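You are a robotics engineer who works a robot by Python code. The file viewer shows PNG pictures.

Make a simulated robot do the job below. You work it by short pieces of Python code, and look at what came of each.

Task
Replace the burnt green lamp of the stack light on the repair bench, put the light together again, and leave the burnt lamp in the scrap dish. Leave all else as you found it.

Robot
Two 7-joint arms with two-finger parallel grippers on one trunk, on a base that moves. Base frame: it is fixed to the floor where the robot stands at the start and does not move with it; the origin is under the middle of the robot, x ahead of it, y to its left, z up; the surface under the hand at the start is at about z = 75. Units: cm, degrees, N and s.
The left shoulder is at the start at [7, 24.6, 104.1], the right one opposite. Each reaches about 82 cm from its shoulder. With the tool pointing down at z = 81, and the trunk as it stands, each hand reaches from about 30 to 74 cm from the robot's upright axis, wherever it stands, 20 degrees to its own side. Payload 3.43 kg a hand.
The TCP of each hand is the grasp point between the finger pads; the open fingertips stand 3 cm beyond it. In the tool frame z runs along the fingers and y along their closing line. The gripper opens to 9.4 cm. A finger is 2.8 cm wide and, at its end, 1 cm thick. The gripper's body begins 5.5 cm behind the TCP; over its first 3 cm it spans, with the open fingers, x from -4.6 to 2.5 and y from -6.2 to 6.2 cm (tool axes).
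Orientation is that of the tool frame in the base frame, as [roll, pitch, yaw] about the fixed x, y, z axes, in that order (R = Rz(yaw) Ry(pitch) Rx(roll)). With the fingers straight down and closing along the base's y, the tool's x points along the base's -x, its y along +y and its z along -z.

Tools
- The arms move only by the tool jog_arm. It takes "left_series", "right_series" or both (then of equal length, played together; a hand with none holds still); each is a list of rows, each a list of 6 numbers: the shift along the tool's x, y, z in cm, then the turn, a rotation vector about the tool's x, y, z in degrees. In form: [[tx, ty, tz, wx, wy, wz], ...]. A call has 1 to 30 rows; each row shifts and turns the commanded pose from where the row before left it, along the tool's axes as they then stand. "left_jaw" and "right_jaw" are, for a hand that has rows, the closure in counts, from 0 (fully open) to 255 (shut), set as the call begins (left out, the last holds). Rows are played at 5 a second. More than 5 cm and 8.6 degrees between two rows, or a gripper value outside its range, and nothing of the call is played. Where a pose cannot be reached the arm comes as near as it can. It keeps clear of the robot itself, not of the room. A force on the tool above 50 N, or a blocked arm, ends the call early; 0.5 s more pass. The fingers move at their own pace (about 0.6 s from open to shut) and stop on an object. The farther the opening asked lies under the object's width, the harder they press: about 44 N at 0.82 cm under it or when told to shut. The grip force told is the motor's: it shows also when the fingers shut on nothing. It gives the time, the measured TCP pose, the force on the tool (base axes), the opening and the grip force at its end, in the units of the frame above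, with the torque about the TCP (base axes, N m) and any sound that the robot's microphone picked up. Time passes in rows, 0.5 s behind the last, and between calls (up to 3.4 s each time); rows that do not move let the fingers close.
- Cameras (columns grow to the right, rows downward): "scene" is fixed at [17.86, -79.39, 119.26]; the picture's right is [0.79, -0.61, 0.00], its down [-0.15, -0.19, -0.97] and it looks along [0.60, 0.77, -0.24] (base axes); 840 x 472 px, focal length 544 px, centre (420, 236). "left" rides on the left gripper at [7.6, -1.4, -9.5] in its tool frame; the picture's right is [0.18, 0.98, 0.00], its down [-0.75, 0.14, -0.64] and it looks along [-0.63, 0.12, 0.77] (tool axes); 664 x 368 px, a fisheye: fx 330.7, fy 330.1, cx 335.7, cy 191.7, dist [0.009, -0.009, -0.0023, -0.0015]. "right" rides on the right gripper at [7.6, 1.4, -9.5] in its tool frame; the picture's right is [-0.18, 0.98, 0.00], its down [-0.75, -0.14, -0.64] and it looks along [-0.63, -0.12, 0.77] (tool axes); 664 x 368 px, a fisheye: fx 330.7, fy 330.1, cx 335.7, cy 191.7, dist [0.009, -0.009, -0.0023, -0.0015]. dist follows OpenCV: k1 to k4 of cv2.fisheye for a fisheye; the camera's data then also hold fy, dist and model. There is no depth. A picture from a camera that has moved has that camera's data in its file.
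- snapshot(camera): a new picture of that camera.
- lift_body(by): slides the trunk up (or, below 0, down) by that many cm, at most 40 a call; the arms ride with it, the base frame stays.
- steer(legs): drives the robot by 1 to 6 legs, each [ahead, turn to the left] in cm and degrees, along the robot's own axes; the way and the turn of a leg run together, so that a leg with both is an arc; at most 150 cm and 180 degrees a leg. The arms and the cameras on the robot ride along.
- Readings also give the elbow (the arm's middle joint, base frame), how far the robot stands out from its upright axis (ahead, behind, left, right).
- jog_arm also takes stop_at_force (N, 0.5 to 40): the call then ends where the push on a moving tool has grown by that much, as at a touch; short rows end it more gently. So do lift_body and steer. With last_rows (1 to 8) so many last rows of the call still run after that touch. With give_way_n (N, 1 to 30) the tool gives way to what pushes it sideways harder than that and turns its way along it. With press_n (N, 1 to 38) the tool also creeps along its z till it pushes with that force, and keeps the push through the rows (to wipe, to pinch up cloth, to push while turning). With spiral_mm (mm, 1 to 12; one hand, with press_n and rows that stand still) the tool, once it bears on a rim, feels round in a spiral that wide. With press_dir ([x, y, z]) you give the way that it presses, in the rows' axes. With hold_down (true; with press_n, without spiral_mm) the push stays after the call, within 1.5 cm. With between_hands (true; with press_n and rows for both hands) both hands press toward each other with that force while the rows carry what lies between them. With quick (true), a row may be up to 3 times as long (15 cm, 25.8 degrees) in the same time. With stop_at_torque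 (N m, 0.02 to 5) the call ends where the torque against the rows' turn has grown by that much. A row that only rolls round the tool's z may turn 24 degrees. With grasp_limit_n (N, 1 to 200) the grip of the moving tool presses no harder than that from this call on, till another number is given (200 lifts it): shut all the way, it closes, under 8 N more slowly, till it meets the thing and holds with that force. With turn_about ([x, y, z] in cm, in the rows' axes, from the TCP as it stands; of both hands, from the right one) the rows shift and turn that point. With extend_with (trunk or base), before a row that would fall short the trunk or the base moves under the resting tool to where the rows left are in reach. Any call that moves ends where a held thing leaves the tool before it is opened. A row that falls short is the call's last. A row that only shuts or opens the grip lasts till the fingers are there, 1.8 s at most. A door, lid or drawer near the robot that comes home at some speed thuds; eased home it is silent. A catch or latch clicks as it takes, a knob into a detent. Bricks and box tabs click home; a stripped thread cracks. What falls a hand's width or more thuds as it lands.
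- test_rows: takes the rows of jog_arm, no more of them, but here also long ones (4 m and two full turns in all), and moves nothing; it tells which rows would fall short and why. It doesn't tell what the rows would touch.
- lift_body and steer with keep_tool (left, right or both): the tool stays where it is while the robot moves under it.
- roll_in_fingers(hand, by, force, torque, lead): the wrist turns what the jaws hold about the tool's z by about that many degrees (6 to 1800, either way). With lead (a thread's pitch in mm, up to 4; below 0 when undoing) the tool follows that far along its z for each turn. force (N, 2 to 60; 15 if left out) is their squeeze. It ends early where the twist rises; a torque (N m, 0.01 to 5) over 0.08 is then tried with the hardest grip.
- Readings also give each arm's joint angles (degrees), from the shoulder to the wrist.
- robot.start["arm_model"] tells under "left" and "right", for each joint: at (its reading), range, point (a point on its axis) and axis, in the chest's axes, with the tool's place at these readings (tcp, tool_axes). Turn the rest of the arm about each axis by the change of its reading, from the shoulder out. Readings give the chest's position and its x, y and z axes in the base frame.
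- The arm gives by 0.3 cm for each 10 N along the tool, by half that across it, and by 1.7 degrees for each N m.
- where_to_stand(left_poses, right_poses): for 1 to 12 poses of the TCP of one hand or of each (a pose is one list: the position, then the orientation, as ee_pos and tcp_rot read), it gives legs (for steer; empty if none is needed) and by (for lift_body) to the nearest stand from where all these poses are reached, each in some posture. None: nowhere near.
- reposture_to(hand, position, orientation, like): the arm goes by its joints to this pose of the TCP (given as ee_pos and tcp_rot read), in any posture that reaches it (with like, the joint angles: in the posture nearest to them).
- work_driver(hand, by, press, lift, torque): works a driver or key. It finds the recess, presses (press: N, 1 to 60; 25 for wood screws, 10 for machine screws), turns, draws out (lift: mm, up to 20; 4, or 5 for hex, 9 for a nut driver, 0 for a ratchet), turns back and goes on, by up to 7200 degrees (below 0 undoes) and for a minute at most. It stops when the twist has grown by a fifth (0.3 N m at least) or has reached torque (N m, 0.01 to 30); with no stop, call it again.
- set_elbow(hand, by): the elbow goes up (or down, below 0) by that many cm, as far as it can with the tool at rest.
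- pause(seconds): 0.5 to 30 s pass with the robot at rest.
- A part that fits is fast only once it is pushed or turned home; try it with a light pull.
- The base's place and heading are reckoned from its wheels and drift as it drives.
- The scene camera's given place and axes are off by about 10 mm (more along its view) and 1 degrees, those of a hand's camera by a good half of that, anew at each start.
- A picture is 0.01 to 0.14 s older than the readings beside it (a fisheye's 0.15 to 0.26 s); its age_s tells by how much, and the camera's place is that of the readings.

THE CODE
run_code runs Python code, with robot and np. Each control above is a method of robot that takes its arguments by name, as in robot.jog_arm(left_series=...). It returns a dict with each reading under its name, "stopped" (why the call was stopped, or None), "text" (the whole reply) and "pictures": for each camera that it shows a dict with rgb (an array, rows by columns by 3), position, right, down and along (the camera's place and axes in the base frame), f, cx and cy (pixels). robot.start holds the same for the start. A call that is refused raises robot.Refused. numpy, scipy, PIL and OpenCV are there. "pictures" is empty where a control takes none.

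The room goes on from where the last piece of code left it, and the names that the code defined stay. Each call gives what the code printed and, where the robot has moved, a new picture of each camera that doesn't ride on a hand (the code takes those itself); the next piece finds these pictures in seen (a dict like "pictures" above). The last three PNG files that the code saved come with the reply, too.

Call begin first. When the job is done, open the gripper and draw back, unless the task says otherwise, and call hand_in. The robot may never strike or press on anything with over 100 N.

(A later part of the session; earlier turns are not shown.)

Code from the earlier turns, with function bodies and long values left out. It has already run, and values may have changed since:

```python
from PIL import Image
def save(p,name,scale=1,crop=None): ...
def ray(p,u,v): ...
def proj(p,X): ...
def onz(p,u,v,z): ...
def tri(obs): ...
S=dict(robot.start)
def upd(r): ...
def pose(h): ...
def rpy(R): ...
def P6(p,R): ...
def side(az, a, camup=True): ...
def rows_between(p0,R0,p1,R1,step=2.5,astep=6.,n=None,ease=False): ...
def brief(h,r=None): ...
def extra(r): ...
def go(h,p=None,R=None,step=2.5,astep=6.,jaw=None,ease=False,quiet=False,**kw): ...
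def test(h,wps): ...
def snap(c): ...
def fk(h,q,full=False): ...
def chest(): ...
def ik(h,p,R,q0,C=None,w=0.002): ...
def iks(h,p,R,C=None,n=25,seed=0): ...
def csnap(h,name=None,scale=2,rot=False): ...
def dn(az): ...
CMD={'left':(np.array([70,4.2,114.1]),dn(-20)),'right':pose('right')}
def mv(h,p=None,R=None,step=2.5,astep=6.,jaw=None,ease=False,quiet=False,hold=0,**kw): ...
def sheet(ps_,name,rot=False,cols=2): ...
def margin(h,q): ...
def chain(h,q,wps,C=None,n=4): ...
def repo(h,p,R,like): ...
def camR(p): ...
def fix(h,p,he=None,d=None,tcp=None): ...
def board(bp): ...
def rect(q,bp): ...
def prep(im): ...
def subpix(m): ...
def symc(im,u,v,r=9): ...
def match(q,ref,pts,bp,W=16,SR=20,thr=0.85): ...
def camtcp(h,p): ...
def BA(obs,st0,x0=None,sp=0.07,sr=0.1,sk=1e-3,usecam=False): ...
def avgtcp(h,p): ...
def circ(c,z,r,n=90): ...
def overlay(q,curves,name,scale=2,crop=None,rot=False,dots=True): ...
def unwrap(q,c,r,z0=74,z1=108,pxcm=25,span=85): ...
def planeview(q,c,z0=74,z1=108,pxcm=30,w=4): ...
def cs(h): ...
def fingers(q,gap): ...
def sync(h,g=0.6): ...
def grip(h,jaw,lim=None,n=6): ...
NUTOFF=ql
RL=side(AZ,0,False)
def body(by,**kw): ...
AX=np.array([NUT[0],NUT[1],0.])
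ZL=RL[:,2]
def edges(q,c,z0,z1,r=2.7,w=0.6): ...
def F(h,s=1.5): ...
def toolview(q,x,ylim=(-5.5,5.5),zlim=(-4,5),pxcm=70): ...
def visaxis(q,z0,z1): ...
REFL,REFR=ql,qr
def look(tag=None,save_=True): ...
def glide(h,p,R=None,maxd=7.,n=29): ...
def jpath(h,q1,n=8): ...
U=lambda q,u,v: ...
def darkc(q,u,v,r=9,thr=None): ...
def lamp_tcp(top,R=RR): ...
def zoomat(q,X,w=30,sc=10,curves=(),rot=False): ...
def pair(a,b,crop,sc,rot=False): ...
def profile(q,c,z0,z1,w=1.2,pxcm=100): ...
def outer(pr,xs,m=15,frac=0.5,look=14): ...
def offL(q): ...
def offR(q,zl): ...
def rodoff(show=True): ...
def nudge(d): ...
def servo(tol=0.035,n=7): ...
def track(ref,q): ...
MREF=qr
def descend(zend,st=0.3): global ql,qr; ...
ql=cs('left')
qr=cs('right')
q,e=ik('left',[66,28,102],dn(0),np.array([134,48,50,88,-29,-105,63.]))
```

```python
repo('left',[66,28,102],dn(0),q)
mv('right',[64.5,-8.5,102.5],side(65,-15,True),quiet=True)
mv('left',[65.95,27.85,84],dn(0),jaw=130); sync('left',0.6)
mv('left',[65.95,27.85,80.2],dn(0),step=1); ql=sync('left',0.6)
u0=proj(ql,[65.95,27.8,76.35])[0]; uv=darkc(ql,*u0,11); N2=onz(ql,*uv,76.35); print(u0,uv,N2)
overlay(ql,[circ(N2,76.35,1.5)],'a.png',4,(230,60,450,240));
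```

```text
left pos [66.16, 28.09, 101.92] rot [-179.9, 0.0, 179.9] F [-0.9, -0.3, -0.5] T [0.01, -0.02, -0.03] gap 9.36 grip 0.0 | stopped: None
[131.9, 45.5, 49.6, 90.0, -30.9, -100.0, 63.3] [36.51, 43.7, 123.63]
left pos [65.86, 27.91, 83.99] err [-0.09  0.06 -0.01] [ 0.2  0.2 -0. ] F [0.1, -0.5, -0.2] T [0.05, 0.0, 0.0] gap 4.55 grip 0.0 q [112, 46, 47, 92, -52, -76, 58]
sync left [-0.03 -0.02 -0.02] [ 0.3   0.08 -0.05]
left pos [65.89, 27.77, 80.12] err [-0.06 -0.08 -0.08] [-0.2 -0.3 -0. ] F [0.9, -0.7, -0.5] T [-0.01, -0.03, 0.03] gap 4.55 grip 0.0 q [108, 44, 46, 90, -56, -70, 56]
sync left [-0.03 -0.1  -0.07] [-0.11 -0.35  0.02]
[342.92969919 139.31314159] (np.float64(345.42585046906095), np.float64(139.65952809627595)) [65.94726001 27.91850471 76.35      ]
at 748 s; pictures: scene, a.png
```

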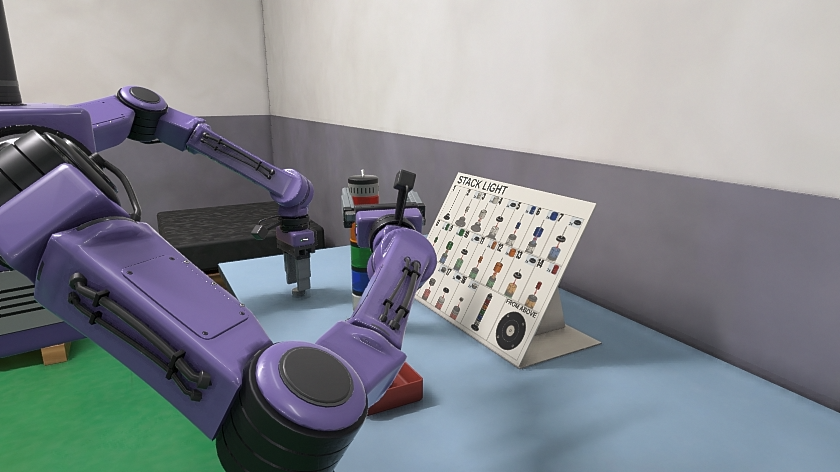

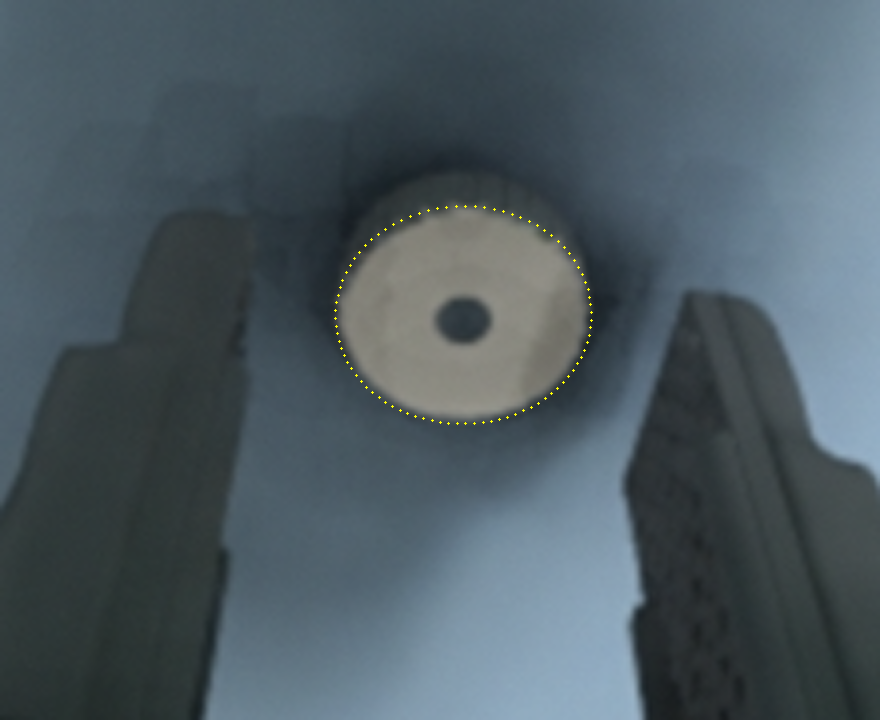

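```python
mv('left',[N2[0],N2[1],78.3],dn(0),step=0.3,stop_at_force=3)
def nutloc(q,ztop):
    t,R=q['tcp']; u0=proj(q,[t[0],t[1],ztop])[0]; uv=darkc(q,*u0,12); X=onz(q,*uv,ztop); return X,R.T@(X-t),uv
for i in range(3):
    ql=cs('left'); X,loc,uv=nutloc(ql,76.35); print(X,loc,uv,ql['tcp'][0])
    if np.hypot(*loc[:2])<0.07: break
    mv('left',CMD['left'][0]+0.7*(X-ql['tcp'][0])*[1,1,0],dn(0),hold=2)
grip('left',255,7,16); grip('left',255,25,6)
ql=cs('left'); X,NLOC,uv=nutloc(ql,76.35); print(NLOC,uv,ql['tcp'][0],S['left_mean force']); NH=ql
mv('left',CMD['left'][0]+[0,0,6],dn(0),step=0.8); q2=cs('left')
Image.fromarray(np.hstack([overlay(q,[],None,4,(280,100,410,230)) for q in (NUTOFF,ql,q2)])).save('a.png')
```

```text
left pos [66.01, 27.97, 78.4] err [0.06 0.05 0.1 ] [-0.2  0.2 -0.1] F [0.5, 0.7, -0.5] T [0.02, -0.02, -0.03] gap 4.55 grip 0.0 q [105, 43, 46, 88, -57, -68, 55]
[65.93360687 28.00123692 76.35      ] [0.0409097  0.05433523 1.9860154 ] (np.float64(343.54501517365406), np.float64(160.1114982578397)) [65.98202314 27.95296525 78.33600322]
   > left joints allow a turn about the tool's z of: [230.0, -190.0]
left pos [65.99, 28.02, 78.36] rot [-179.8, -0.2, 179.9] F [0.1, 0.1, 0.6] T [0.02, -0.04, 0.02] gap 2.77 grip 9.3 | stopped: None
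   > left joints allow a turn about the tool's z of: [230.0, -190.0]
left pos [66.0, 28.02, 78.36] rot [-179.8, -0.2, 179.9] F [-0.3, 0.2, 0.6] T [-0.02, 0.0, 0.03] gap 2.73 grip 24.4 | stopped: None
[0.06984923 0.0492731  1.9484937 ] (np.float64(343.5668969864714), np.float64(160.04262475929696)) [65.97832357 28.0041543  78.29825385] [-0.18, 0.12, 0.48]
left pos [66.01, 28.06, 84.21] err [ 0.06  0.14 -0.09] [-0.2  0.2 -0.1] F [0.4, 0.3, -0.1] T [0.04, 0.0, 0.01] gap 2.73 grip 24.6 q [112, 46, 48, 92, -52, -76, 58]
at 760 s; pictures: scene, a.png
```

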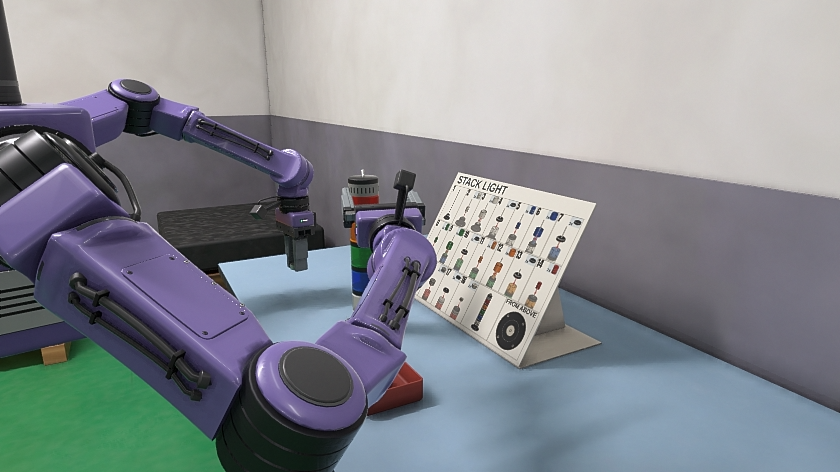

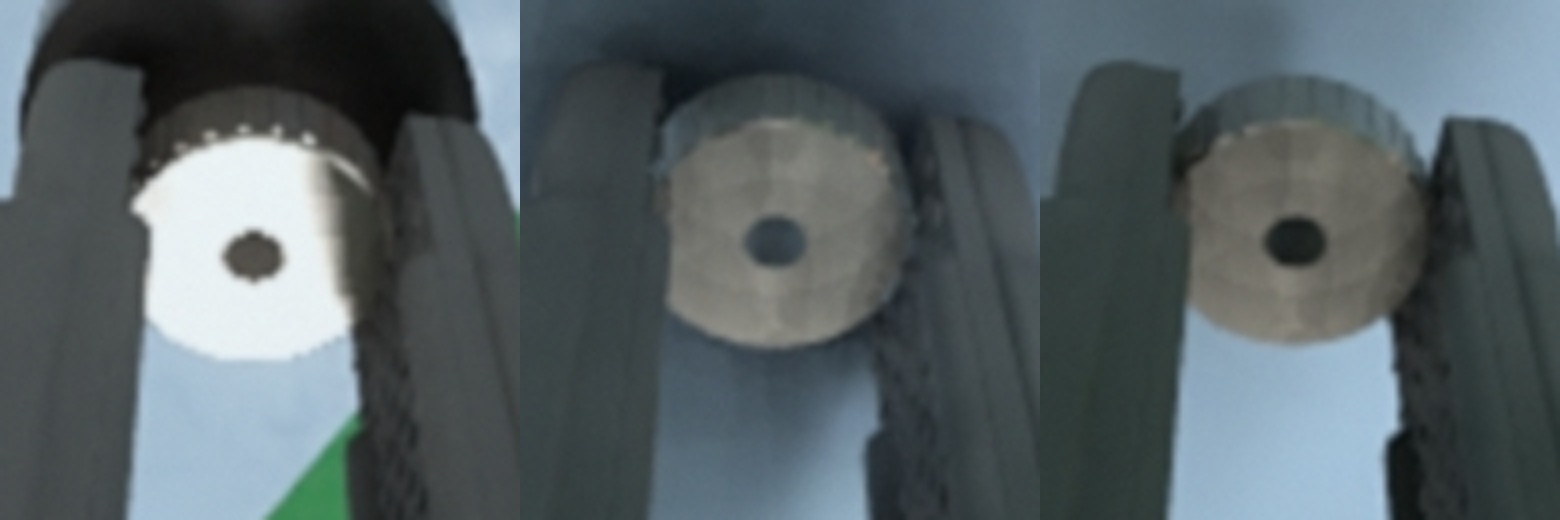

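```python
RT=dn(70)
def nut_tcp(ztop,R): return AX+[0,0,ztop]-R@NLOC
wps=[([66,27,112],dn(10)),(nut_tcp(110,RT),RT)]
r=test('left',wps+[(nut_tcp(106,RT),RT)])
for p,R in wps: mv('left',p,R)
sync('left',0.6)
mv('left',nut_tcp(107.8,RT),RT,step=0.5); ql=sync('left',0.6)
mv('left',nut_tcp(107.6,RT),RT,step=0.1,hold=2)
ql=cs('left'); qr=cs('right'); t,R=ql['tcp']; print(t+R@NLOC-AX)
line=[np.array([[AX[0],AX[1],z] for z in np.arange(103,110,0.2)])]
Image.fromarray(np.hstack([zoomat(qr,AX+[0,0,106],40,9,line),overlay(ql,[circ(AX,104.25,2.7)],None,4,(250,50,430,230))])).save('a.png')
```

```text
every row is in reach
   > left joints allow a turn about the tool's z of: [250.0, -180.0]
   > heard: thud
   > stopped in row 5 (left hand): the held thing left the tool; the commanded pose is now the measured one
left pos [66.15, 27.87, 90.73] err [0. 0. 0.] [0. 0. 0.] F [0.3, 0.1, -0.2] T [0.0, 0.02, -0.04] gap 0.4 grip 0.1 q [122, 46, 46, 93, -44, -84, 62]
left pos [69.13, 3.84, 111.93] err [-0.02  0.16 -0.02] [-0.   0.  -0.2] F [-0.7, 0.4, 0.0] T [0.0, 0.0, -0.03] gap 0.0 grip 33.8 q [134, 0, 46, 55, 4, -108, 141]
sync left [-0.03  0.11  0.07] [ 0.05  0.14 -0.24]
left pos [68.93, 3.67, 109.82] err [-0.22 -0.01  0.07] [ 0.03  0.09 -0.2 ] F [0.2, -0.5, -0.2] T [0.01, -0.02, 0.02] gap 0.0 grip 34.3 q [134, 0, 45, 59, 1, -104, 139]
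sync left [-0.12 -0.09 -0.03] [ 0.06  0.13 -0.18]
left pos [69.06, 3.74, 109.5] err [-0.09  0.06 -0.05] [-0.26 -0.12  0.3 ] F [0.6, -0.6, 0.2] T [0.01, 0.04, 0.01] gap 0.0 grip 34.3 q [134, 0, 45, 59, 1, -102, 139]
[ -0.00418577  -0.07240563 107.54639472]
at 769 s; pictures: scene, a.png
```

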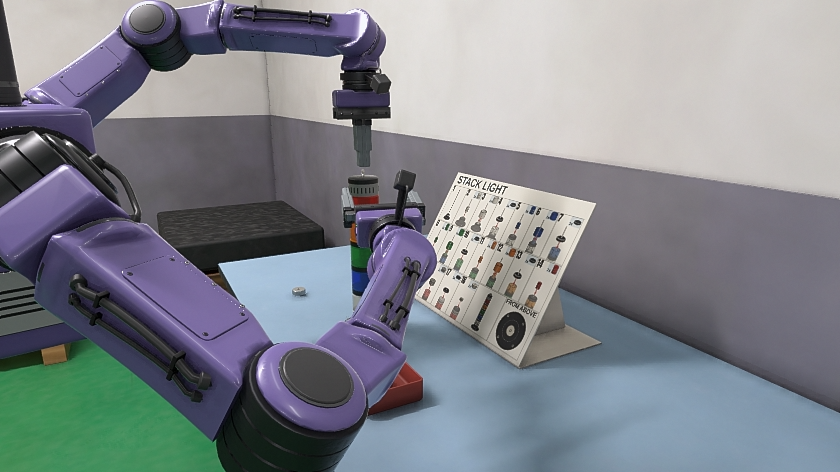

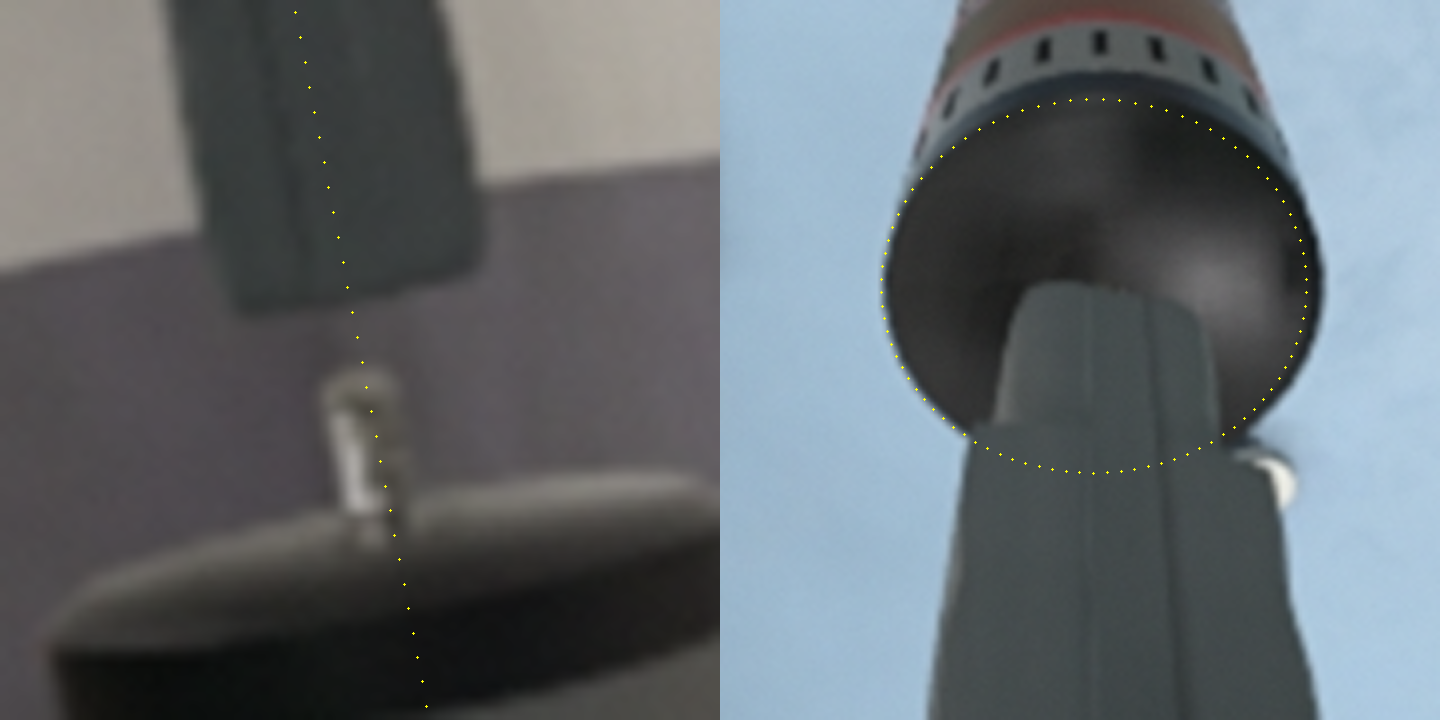

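```python
mv('left',[69.1,3.7,114],RT,quiet=True)
mv('left',[66,27,112],dn(10),jaw=110,quiet=True)
mv('left',[65,28,86],dn(0)); ql=sync('left',0.6); qr=cs('right'); qs_=fix('scene',snap('scene'))
overlay(ql,[],'a.png',2)
Image.fromarray(np.hstack([zoomat(qr,[66,28,76],24,14),zoomat(qs_,[66,28,76],16,21)])).save('b.png')
```

```text
left pos [64.84, 28.14, 86.05] err [-0.16  0.14  0.05] [-0.3 -0.   0.2] F [-0.5, 0.1, 0.0] T [0.0, -0.01, -0.04] gap 5.33 grip 0.0 q [112, 50, 53, 96, -54, -82, 62]
sync left [-0.1   0.04  0.  ] [-0.33  0.05  0.23]
at 777 s; pictures: scene, a.png, b.png
```

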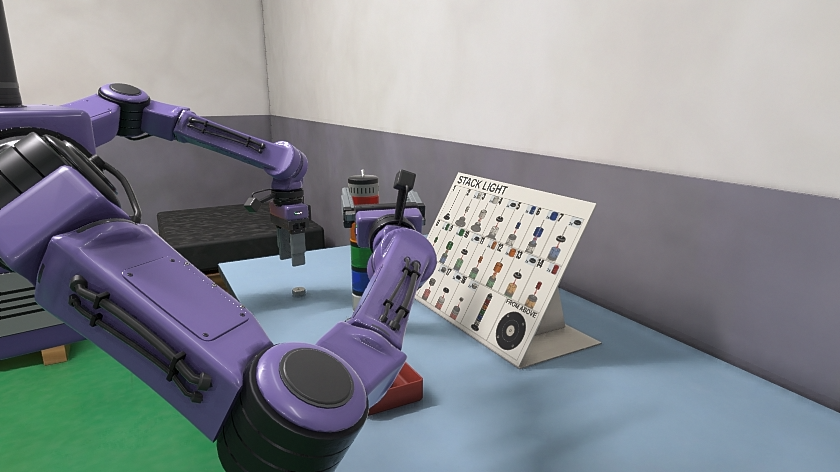

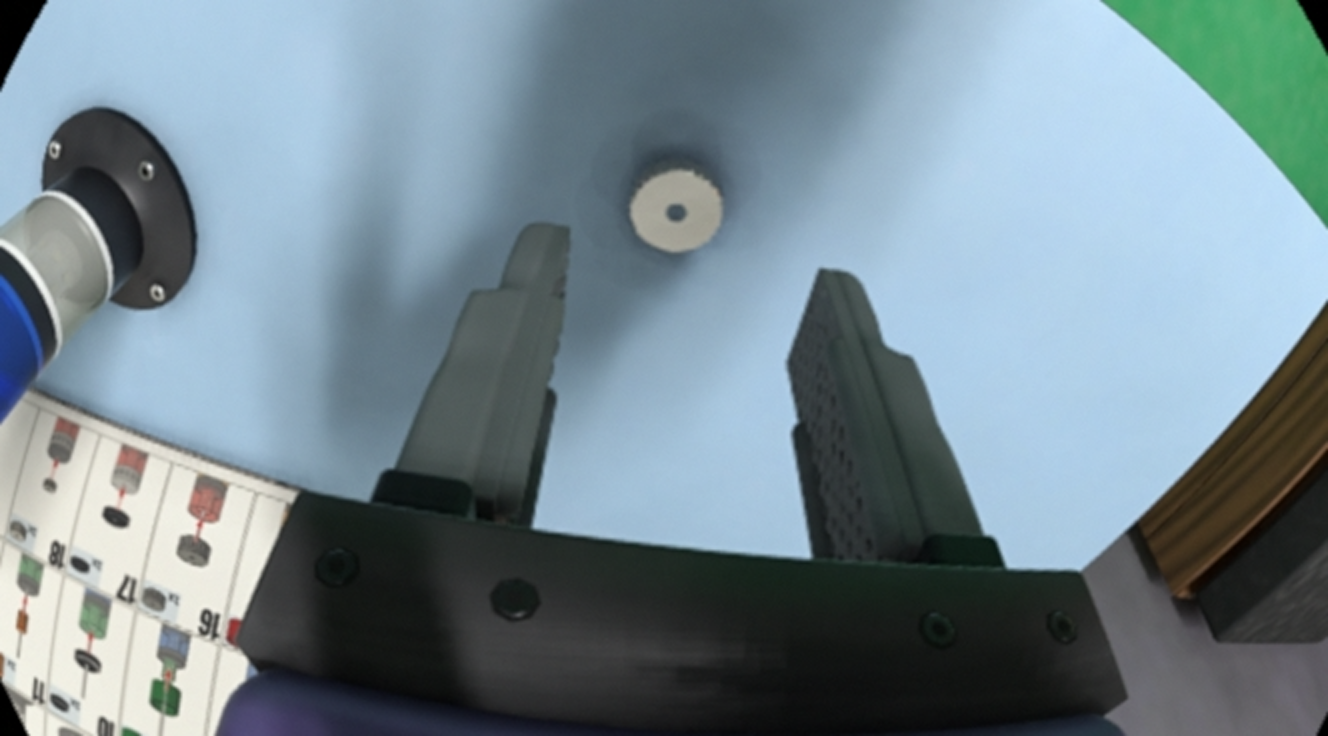

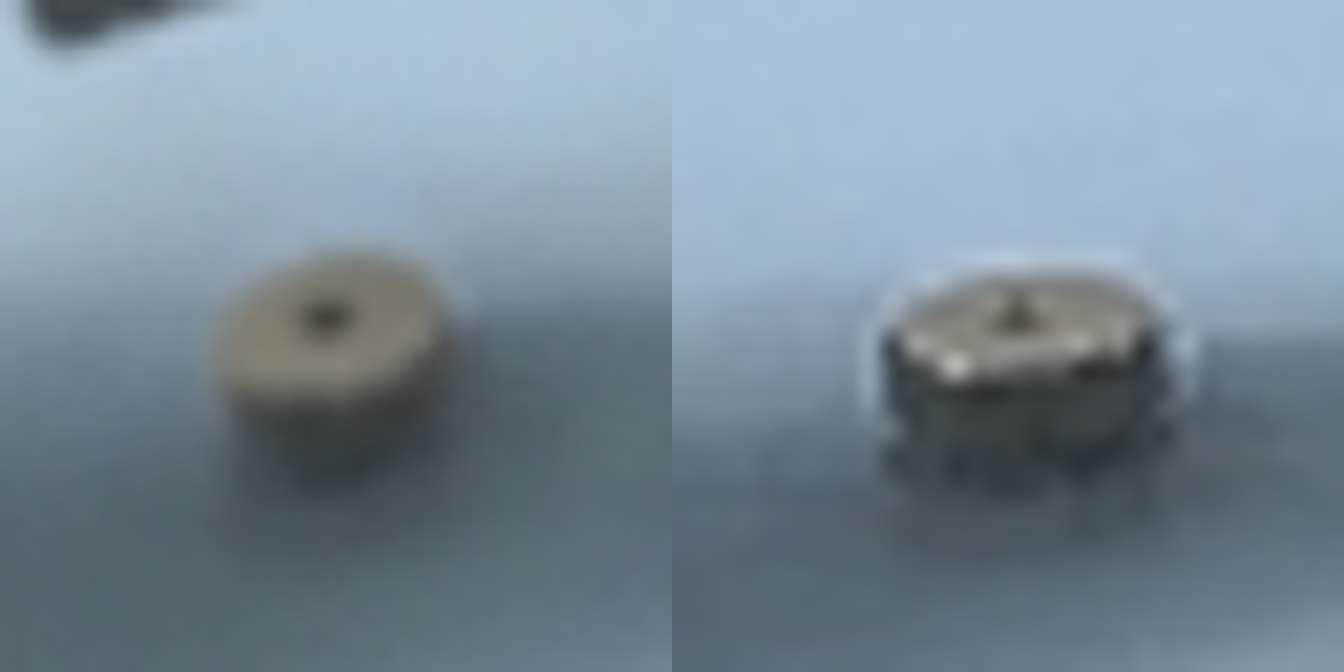

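```python
uv=darkc(ql,338,106,8); N2=onz(ql,*uv,76.35); print(N2)
mv('left',[N2[0],N2[1],80.2],dn(0),step=1,jaw=130); ql=sync('left',0.6)
u0=proj(ql,N2)[0]; N2=onz(ql,*darkc(ql,*u0,11),76.35); print(N2)
mv('left',[N2[0],N2[1],78.5],dn(0),step=0.3,stop_at_force=3)
for i in range(3):
    ql=cs('left'); X,loc,uv=nutloc(ql,76.35); print(X,loc,uv,ql['tcp'][0])
    if np.hypot(*loc[:2])<0.07: break
    mv('left',CMD['left'][0]+0.7*(X-ql['tcp'][0])*[1,1,0],dn(0),hold=2)
r=mv('left',CMD['left'][0]-[0,0,0.9],dn(0),step=0.06,stop_at_force=2)
ql=cs('left'); print('touch',ql['tcp'][0],S['left_mean force'])
overlay(ql,[],'a.png',4,(230,60,450,240));
```

```text
[65.95556609 27.97269374 76.35      ]
left pos [66.05, 27.93, 80.06] err [ 0.09 -0.04 -0.14] [ 0.  -0.3  0.3] F [-0.1, -1.0, 0.2] T [0.02, 0.0, -0.01] gap 4.63 grip 0.1 q [103, 47, 53, 90, -60, -74, 59]
sync left [ 0.07 -0.09 -0.12] [-0.   -0.37  0.29]
[65.98964942 27.98847382 76.35      ]
left pos [66.14, 28.03, 78.51] err [0.15 0.04 0.01] [-0.  -0.2 -0.2] F [0.5, 0.3, -0.3] T [0.0, -0.01, 0.0] gap 4.63 grip 0.1 q [101, 46, 53, 88, -61, -72, 57]
[66.01561738 27.98405434 76.35      ] [ 0.1241512  -0.00877021  2.08819462] (np.float64(342.42431341892797), np.float64(156.94323679676154)) [66.13280152 27.99031673 78.4386062 ]
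left pos [65.76, 28.01, 78.51] err [-0.15  0.03  0.01] [-0.  -0.2 -0.2] F [-0.1, 0.1, -1.1] T [-0.02, -0.01, -0.01] gap 4.63 grip 0.0 q [101, 46, 52, 89, -61, -72, 58]
[65.96197004 28.02071558 76.35      ] [-0.0594447   0.03171703  2.14793105] (np.float64(342.54155398985546), np.float64(159.78784113665932)) [65.89290602 27.98591542 78.49759553]
   > left joints allow a turn about the tool's z of: [230.0, -190.0]
   > stopped in row 12 (left hand): the force on the tool changed by as much as was asked; the commanded pose now lies on the row's line, as far along as the tool got
left pos [65.92, 27.88, 78.0] err [0. 0. 0.] [0. 0. 0.] F [0.3, 0.7, 1.0] T [-0.01, 0.01, 0.02] gap 4.63 grip 0.0 q [101, 46, 52, 88, -61, -71, 57]
touch [65.91500385 27.82106594 77.94807026] [-0.18, 0.07, 0.3]
at 786 s; pictures: scene, a.png
```

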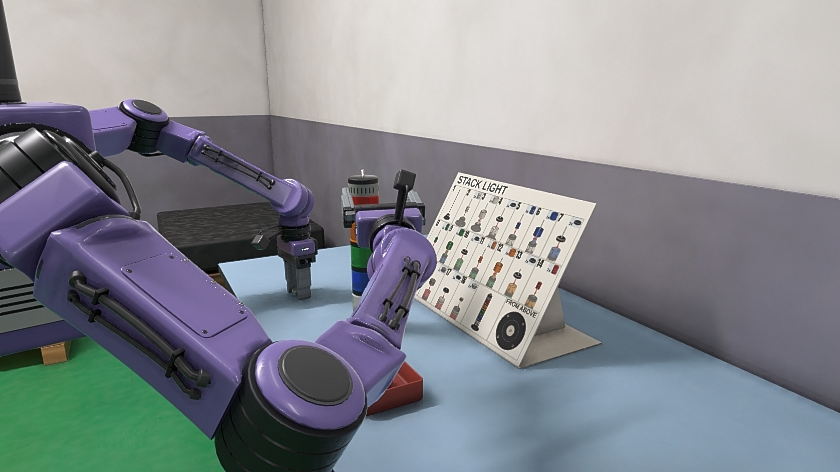

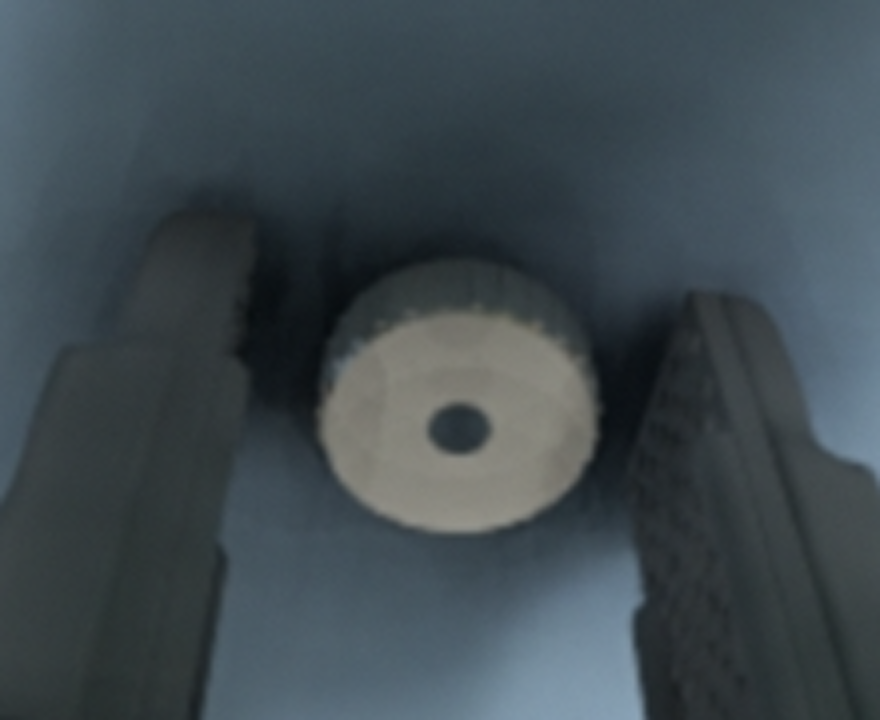

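```python
X,loc,uv=nutloc(ql,76.35); print(X,loc)
CMD['left']=(ql['tcp'][0].copy(),dn(0))
mv('left',CMD['left'][0]+0.6*(X-ql['tcp'][0])*[1,1,0]+[0,0,0.14],dn(0),hold=2)
grip('left',255,7,16); grip('left',255,35,6)
ql=cs('left'); X,NLOC,uv=nutloc(ql,76.35); print(NLOC,uv,ql['tcp'][0],S['left_mean force']); NH=ql
P=CMD['left'][0].copy()
for dp,stp in (([0,0,1.0],0.2),([0,0,2.0],1.0),([0,0,1.0],1.0),([1.5,0,1.0],1.5),([0,0,1.0],1.5)):
    r=mv('left',P+dp,dn(0),step=stp,hold=2)
    if r['bad']: break
F('left',4); q2=cs('left'); print(darkc(q2,*uv,12),S['left_finger_gap'])
Image.fromarray(np.hstack([overlay(q,[],None,4,(280,100,410,230)) for q in (NUTOFF,ql,q2)])).save('a.png')
```

```text
[65.94295049 27.91760414 76.35      ] [-0.02114519  0.09554589  1.59823436]
left pos [65.82, 27.98, 78.09] err [-0.11  0.1   0.  ] [-0.  -0.2 -0.2] F [0.2, 0.6, -0.3] T [0.0, 0.0, -0.01] gap 4.63 grip 0.0 q [101, 46, 52, 89, -61, -71, 58]
   > left joints allow a turn about the tool's z of: [230.0, -190.0]
left pos [65.85, 28.01, 78.07] rot [-179.9, -0.1, 179.7] F [0.0, 0.6, 1.5] T [0.04, 0.0, -0.01] gap 2.76 grip 9.0 | stopped: None
   > left joints allow a turn about the tool's z of: [230.0, -190.0]
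left pos [65.86, 28.01, 78.07] rot [-179.9, -0.1, 179.7] F [0.2, -1.1, 0.3] T [-0.01, 0.01, 0.01] gap 2.72 grip 33.6 | stopped: None
[-0.05182903  0.03331043  1.72776373] (np.float64(342.7067128524195), np.float64(165.3179573771915)) [65.90079074 27.93804261 78.07795492] [-0.4, 0.46, 0.0]
left pos [65.92, 28.07, 79.21] err [-0.01  0.19  0.12] [-0.1  0.1 -0.3] F [-0.6, 0.3, -0.2] T [0.0, 0.01, 0.01] gap 2.72 grip 32.8 q [102, 46, 52, 89, -59, -73, 57]
left pos [65.83, 28.01, 80.16] err [-0.1   0.13  0.07] [-0.1  0.1 -0.3] F [0.5, 0.2, 0.1] T [0.02, 0.03, 0.0] gap 2.72 grip 32.9 q [104, 46, 52, 90, -58, -74, 58]
left pos [65.78, 28.08, 79.05] err [-0.15  0.2  -0.04] [ 0.   0.1 -0.3] F [-0.3, -0.5, 0.4] T [0.0, -0.01, -0.01] gap 2.72 grip 33.0 q [103, 46, 52, 89, -59, -72, 57]
left pos [67.51, 28.05, 79.19] err [0.08 0.17 0.1 ] [-0.1  0.1 -0.3] F [-0.2, 0.0, -0.1] T [-0.02, -0.03, 0.0] gap 2.72 grip 33.1 q [102, 43, 52, 84, -57, -73, 55]
left pos [65.94, 28.03, 78.99] err [ 0.01  0.15 -0.1 ] [ 0.   0.1 -0.3] F [0.4, 0.6, -0.9] T [-0.02, 0.02, 0.04] gap 2.72 grip 32.7 q [101, 46, 53, 88, -60, -73, 58]
(np.float64(342.7949754574673), np.float64(165.27505594592358)) 2.72
at 802 s; pictures: scene, a.png
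```

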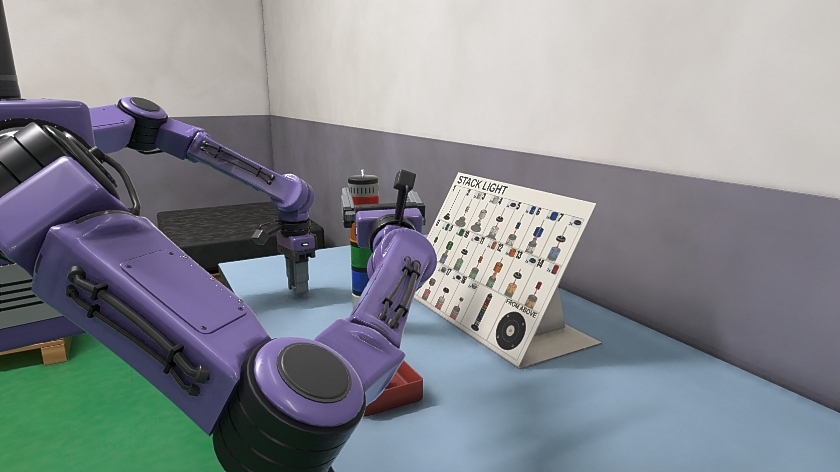

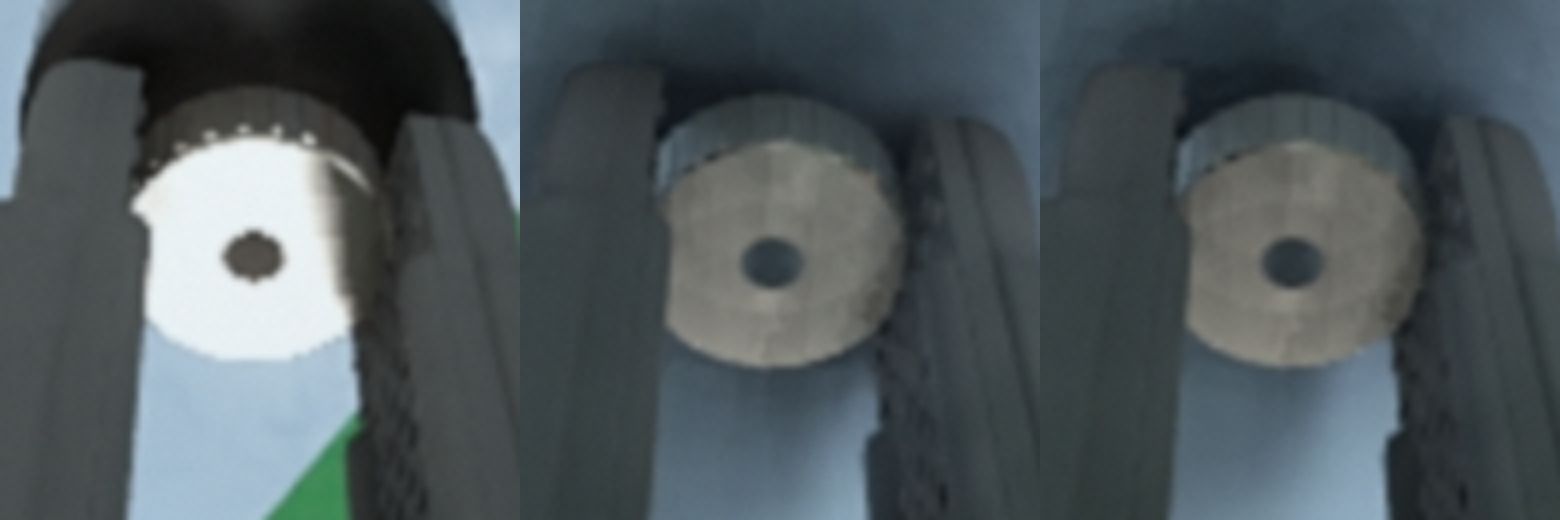

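```python
print(S['chest position'],S['right_ee_pos'])
RT=dn(60)
wps=[([66,28,90],dn(0)),([66,28,101],dn(0)),([66,27,112],dn(10)),([67.5,15,112],dn(35)),(nut_tcp(110,RT),RT)]
good=True
for p,R in wps:
    r=mv('left',p,R,step=0.8,astep=2.5,ease=True)
    if r['bad'] or S['left_finger_gap']<2.5: good=False; break
if good:
    sync('left',0.6)
    mv('left',nut_tcp(108.0,RT),RT,step=0.4); ql=sync('left',0.6)
    mv('left',nut_tcp(107.6,RT),RT,step=0.1,hold=2)
ql=cs('left'); qr=cs('right'); t,R=ql['tcp']; print(t+R@NLOC-AX,darkc(ql,*uv,12))
Image.fromarray(np.hstack([zoomat(qr,AX+[0,0,106],40,9,line),overlay(ql,[circ(AX,104.25,2.75)],None,4,(250,50,430,230))])).save('a.png')
```

```text
[11.96, 0.01, 111.23] [64.54, -8.41, 102.51]
left pos [66.11, 28.15, 90.0] err [0.11 0.15 0.  ] [ 0.   0.1 -0.3] F [0.3, 0.2, 0.4] T [0.0, 0.04, 0.0] gap 2.72 grip 32.7 q [115, 49, 53, 93, -49, -86, 61]
left pos [66.06, 28.23, 101.04] err [0.06 0.23 0.04] [-0.1  0.1 -0.3] F [0.0, 0.3, 0.0] T [-0.01, 0.0, -0.01] gap 2.72 grip 33.0 q [127, 48, 55, 91, -35, -102, 66]
left pos [65.92, 27.2, 112.02] err [-0.08  0.2   0.02] [-0.12  0.08 -0.3 ] F [-0.4, 0.8, 0.2] T [-0.01, 0.05, 0.01] gap 2.72 grip 33.4 q [137, 41, 54, 82, -18, -116, 79]
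left pos [67.42, 15.22, 112.15] err [-0.08  0.22  0.15] [ 0.02  0.14 -0.2 ] F [0.1, -0.3, -1.0] T [0.0, -0.01, -0.01] gap 2.72 grip 32.4 q [136, 22, 52, 74, -11, -108, 106]
left pos [69.0, 3.79, 111.72] err [-0.08  0.22 -0.01] [ 0.01  0.22 -0.5 ] F [0.1, 0.3, 0.0] T [0.01, 0.02, -0.01] gap 2.72 grip 32.8 q [133, 1, 48, 56, 0, -108, 132]
sync left [-0.07  0.07 -0.  ] [-0.07  0.27 -0.44]
left pos [69.05, 3.68, 109.87] err [-0.03  0.11  0.14] [-0.04  0.14 -0.  ] F [0.6, 0.8, -0.5] T [0.0, -0.03, -0.01] gap 2.72 grip 33.2 q [132, 2, 48, 60, -2, -103, 131]
sync left [-0.03  0.07  0.14] [0.02 0.18 0.01]
left pos [69.12, 3.58, 109.36] err [0.04 0.01 0.03] [ 0.01  0.22 -0.  ] F [0.2, 0.5, 0.2] T [-0.03, -0.01, 0.0] gap 2.72 grip 33.1 q [131, 2, 48, 60, -3, -103, 131]
[  0.02651913   0.03261703 107.63076541] (np.float64(344.02189086294413), np.float64(165.05092005076142))
at 831 s; pictures: scene, a.png
```

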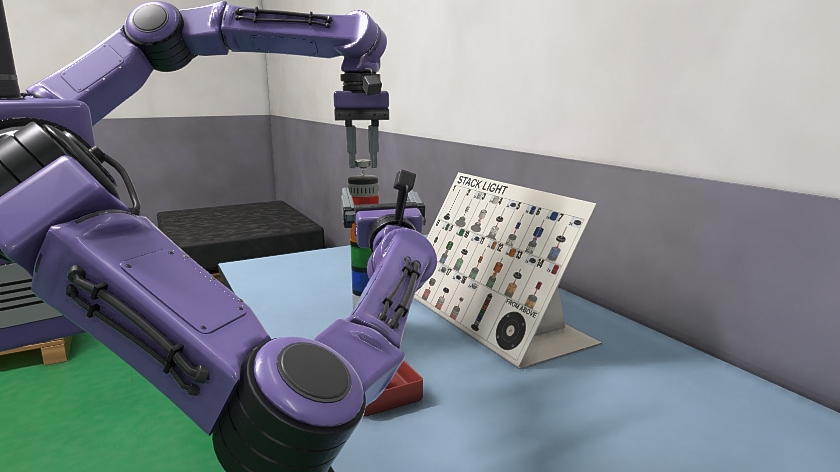

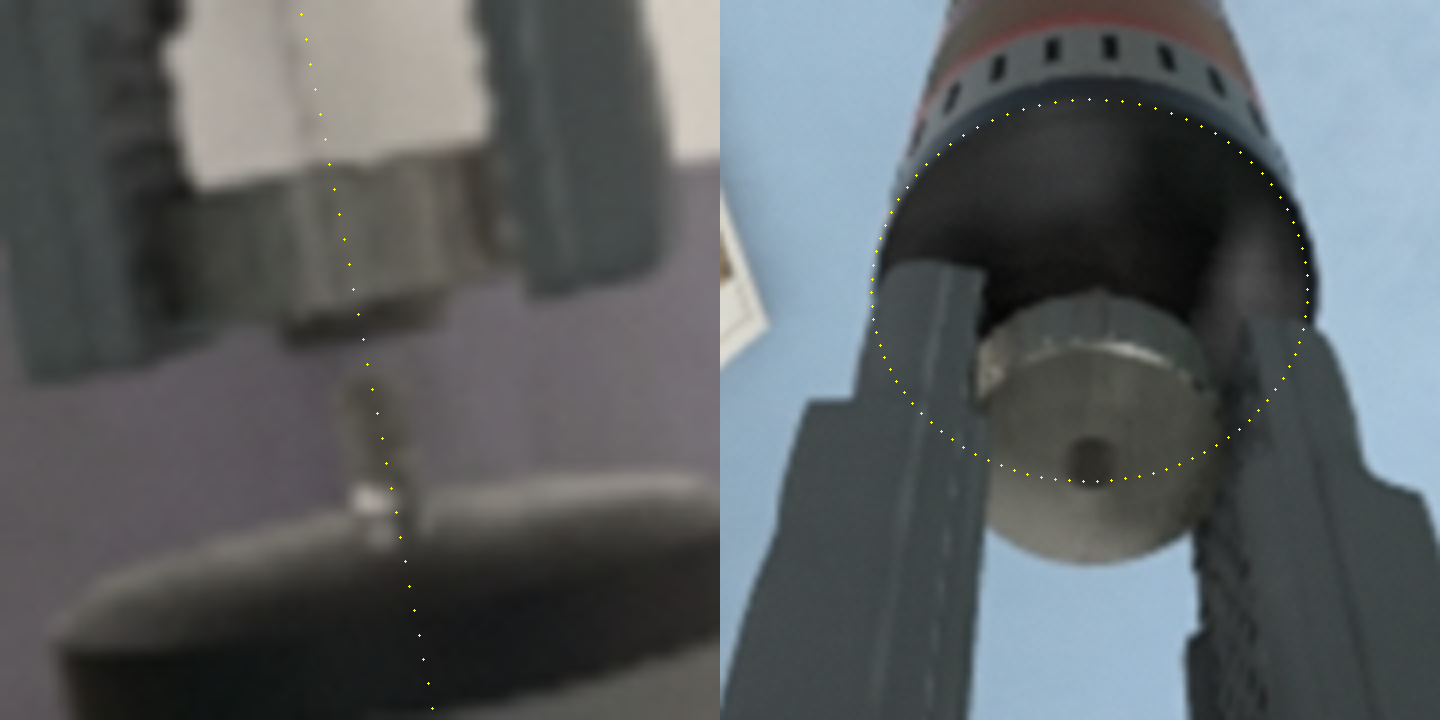

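```python
ql=cs('left'); brief('left'); t,R=ql['tcp']; print('nut top',(t+R@NLOC-AX).round(2),'cmd',CMD['left'][0].round(2))
if 2.5<S['left_finger_gap']<2.9 and np.linalg.norm((t+R@NLOC-AX)[:2])<0.12:
    r=mv('left',CMD['left'][0]-[0,0,1.6],RT,step=0.06,stop_at_force=3)
    f=F('left',1.5); ql=cs('left'); qr=cs('right'); t,R=ql['tcp']; print('nut top',(t+R@NLOC-AX).round(2),f)
    Image.fromarray(np.hstack([zoomat(qr,AX+[0,0,106],40,9,line),overlay(ql,[],None,4,(250,50,430,230))])).save('a.png')
```

```text
left pos [69.12, 3.57, 109.37] rot [179.8, -0.1, -120.0] F [0.6, -0.5, -0.5] T [0.0, -0.02, -0.03] gap 2.72 grip 32.8 | stopped: None
nut top [  0.03   0.03 107.64] cmd [ 69.08   3.57 109.33]
   > left joints allow a turn about the tool's z of: [350.0, -60.0]
   > stopped in row 9 (left hand): the force on the tool changed by as much as was asked; the commanded pose now lies on the row's line, as far along as the tool got
left pos [69.02, 3.67, 108.92] err [0. 0. 0.] [0. 0. 0.] F [-1.5, -1.0, -0.6] T [0.01, 0.04, -0.02] gap 2.72 grip 33.0 q [131, 2, 48, 60, -4, -102, 131]
nut top [  0.17   0.06 107.26] [-1.71  0.05 -0.34]
at 836 s; pictures: scene, a.png
```

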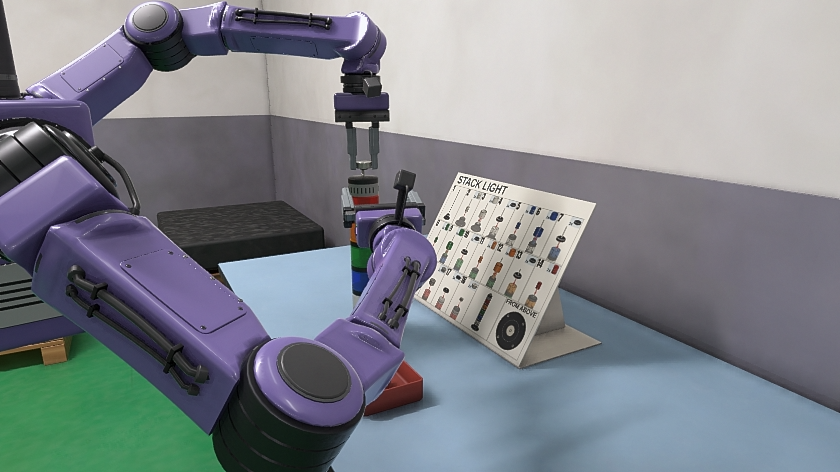

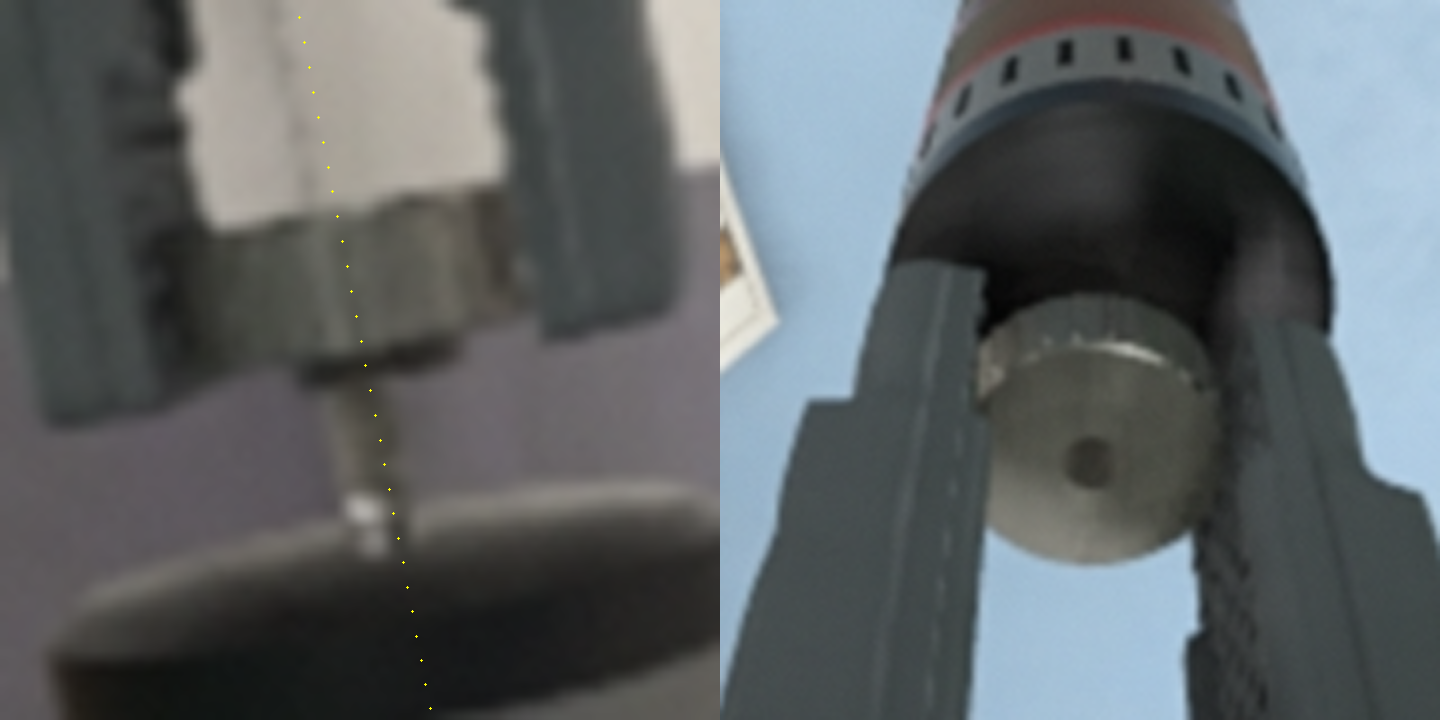

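```python
CMD['left']=(ql['tcp'][0].copy(),RT)
mv('left',CMD['left'][0]+[-0.13,0,0],RT,step=0.04,hold=2); f=F('left',1.5); print(f)
r=mv('left',CMD['left'][0]-[0,0,1.2],RT,step=0.05,stop_at_force=4)
f=F('left',1.5); ql=cs('left'); qr=cs('right'); t,R=ql['tcp']; print('nut top',(t+R@NLOC-AX).round(2),f)
Image.fromarray(np.hstack([zoomat(qr,AX+[0,0,106],40,9,line),overlay(ql,[],None,4,(250,50,430,230))])).save('a.png')
```

```text
left pos [68.98, 3.76, 108.95] err [-0.13  0.14 -0.04] [ 0.11 -0.41  0.1 ] F [-0.1, -0.3, -0.2] T [-0.03, 0.0, 0.0] gap 2.72 grip 33.3 q [132, 2, 48, 61, -4, -101, 131]
[ 0.01  0.05 -0.16]
   > left joints allow a turn about the tool's z of: [350.0, -60.0]
   > stopped in row 21 (left hand): the force on the tool changed by as much as was asked; the commanded pose now lies on the row's line, as far along as the tool got
left pos [68.85, 3.62, 108.15] err [0. 0. 0.] [0. 0. 0.] F [-0.5, 0.4, 0.8] T [-0.02, 0.03, 0.01] gap 2.72 grip 33.1 q [132, 2, 48, 62, -5, -99, 130]
nut top [ -0.12  -0.02 106.35] [-0.37  0.39  0.51]
at 846 s; pictures: scene, a.png
```

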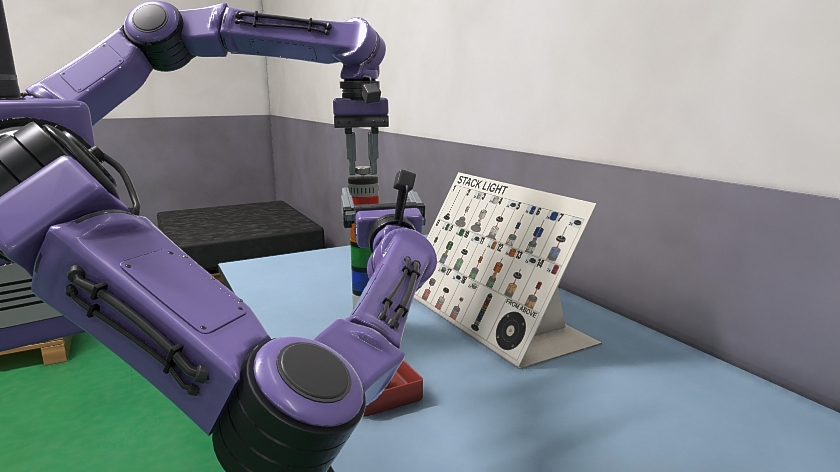

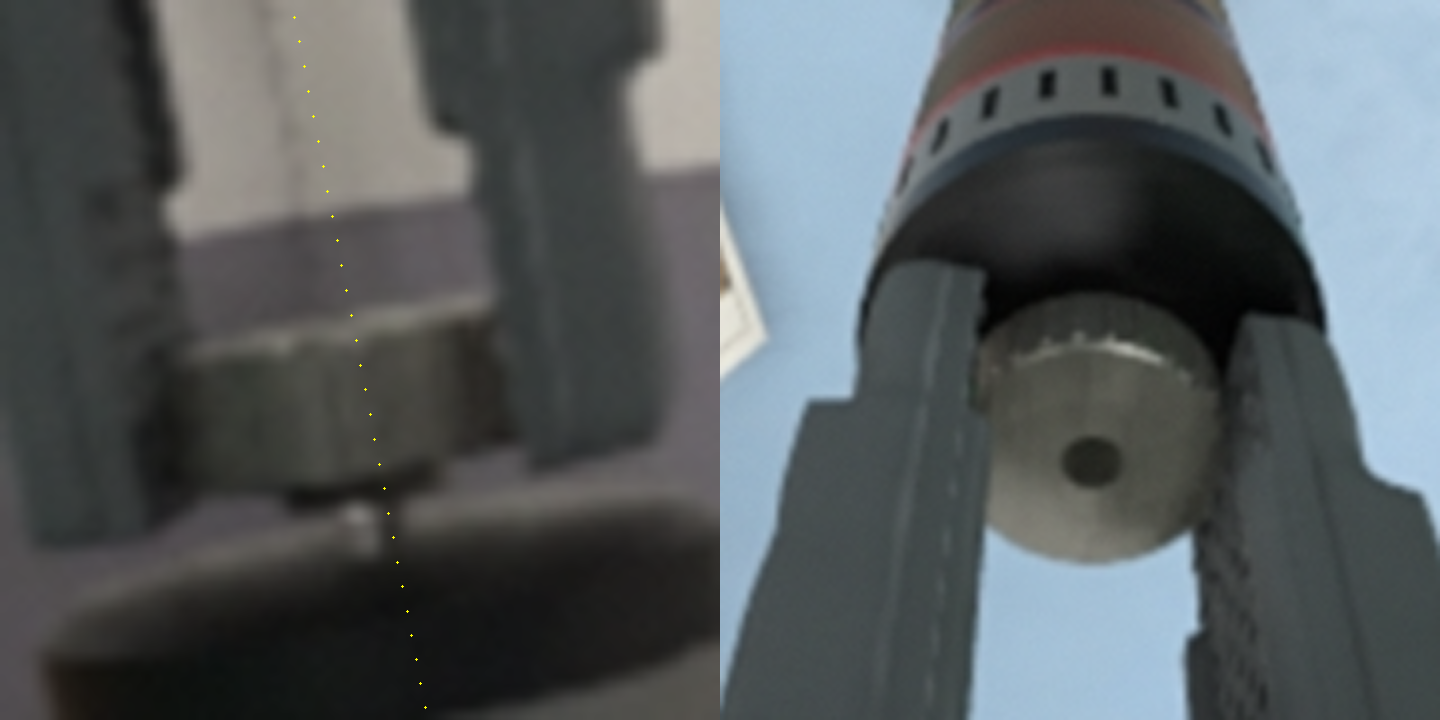

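```python
r=upd(robot.jog_arm(left_series=[[0,0,0,0,0,0]]*2+[[0,0,0,0,0,8.]]*27,press_n=4)); extra(r); brief('left')
ql=cs('left'); CMD['left']=ql['tcp']; t,R=ql['tcp']; print('nut top',(t+R@NLOC-AX).round(2),S['left_mean force'],S['left_joint angles'])
z0=t[2]
r=mv('left',t+[0,0,0.35],R,step=0.04,stop_at_force=4)
ql=cs('left'); qr=cs('right'); print('after pull',(ql['tcp'][0][2]-z0).round(2),S['left_mean force'])
Image.fromarray(np.hstack([zoomat(qr,AX+[0,0,106],40,9,line),overlay(ql,[],None,4,(250,50,430,230))])).save('a.png')
```

```text
> left joints allow a turn about the tool's z of: [140.0, -270.0]
left pos [68.99, 3.67, 107.98] rot [179.8, -0.3, 24.2] F [2.0, 0.5, 2.8] T [-0.03, 0.03, 0.03] gap 2.72 grip 32.8 | stopped: None
nut top [ -0.04   0.01 106.28] [1.97, 1.62, 4.56] [109.9, 11.7, 86.2, 62.5, -30.5, -122.7, -62.0]
left pos [68.99, 3.67, 107.98] err [-0.07 -0.03 -0.38] [-0.03  0.04  0.03] F [-0.7, 1.4, -3.0] T [-0.01, 0.01, 0.01] gap 2.72 grip 32.7 q [110, 12, 86, 62, -30, -123, -62]
after pull -0.0 [-1.53, 0.5, -2.85]
at 856 s; pictures: scene, a.png
```

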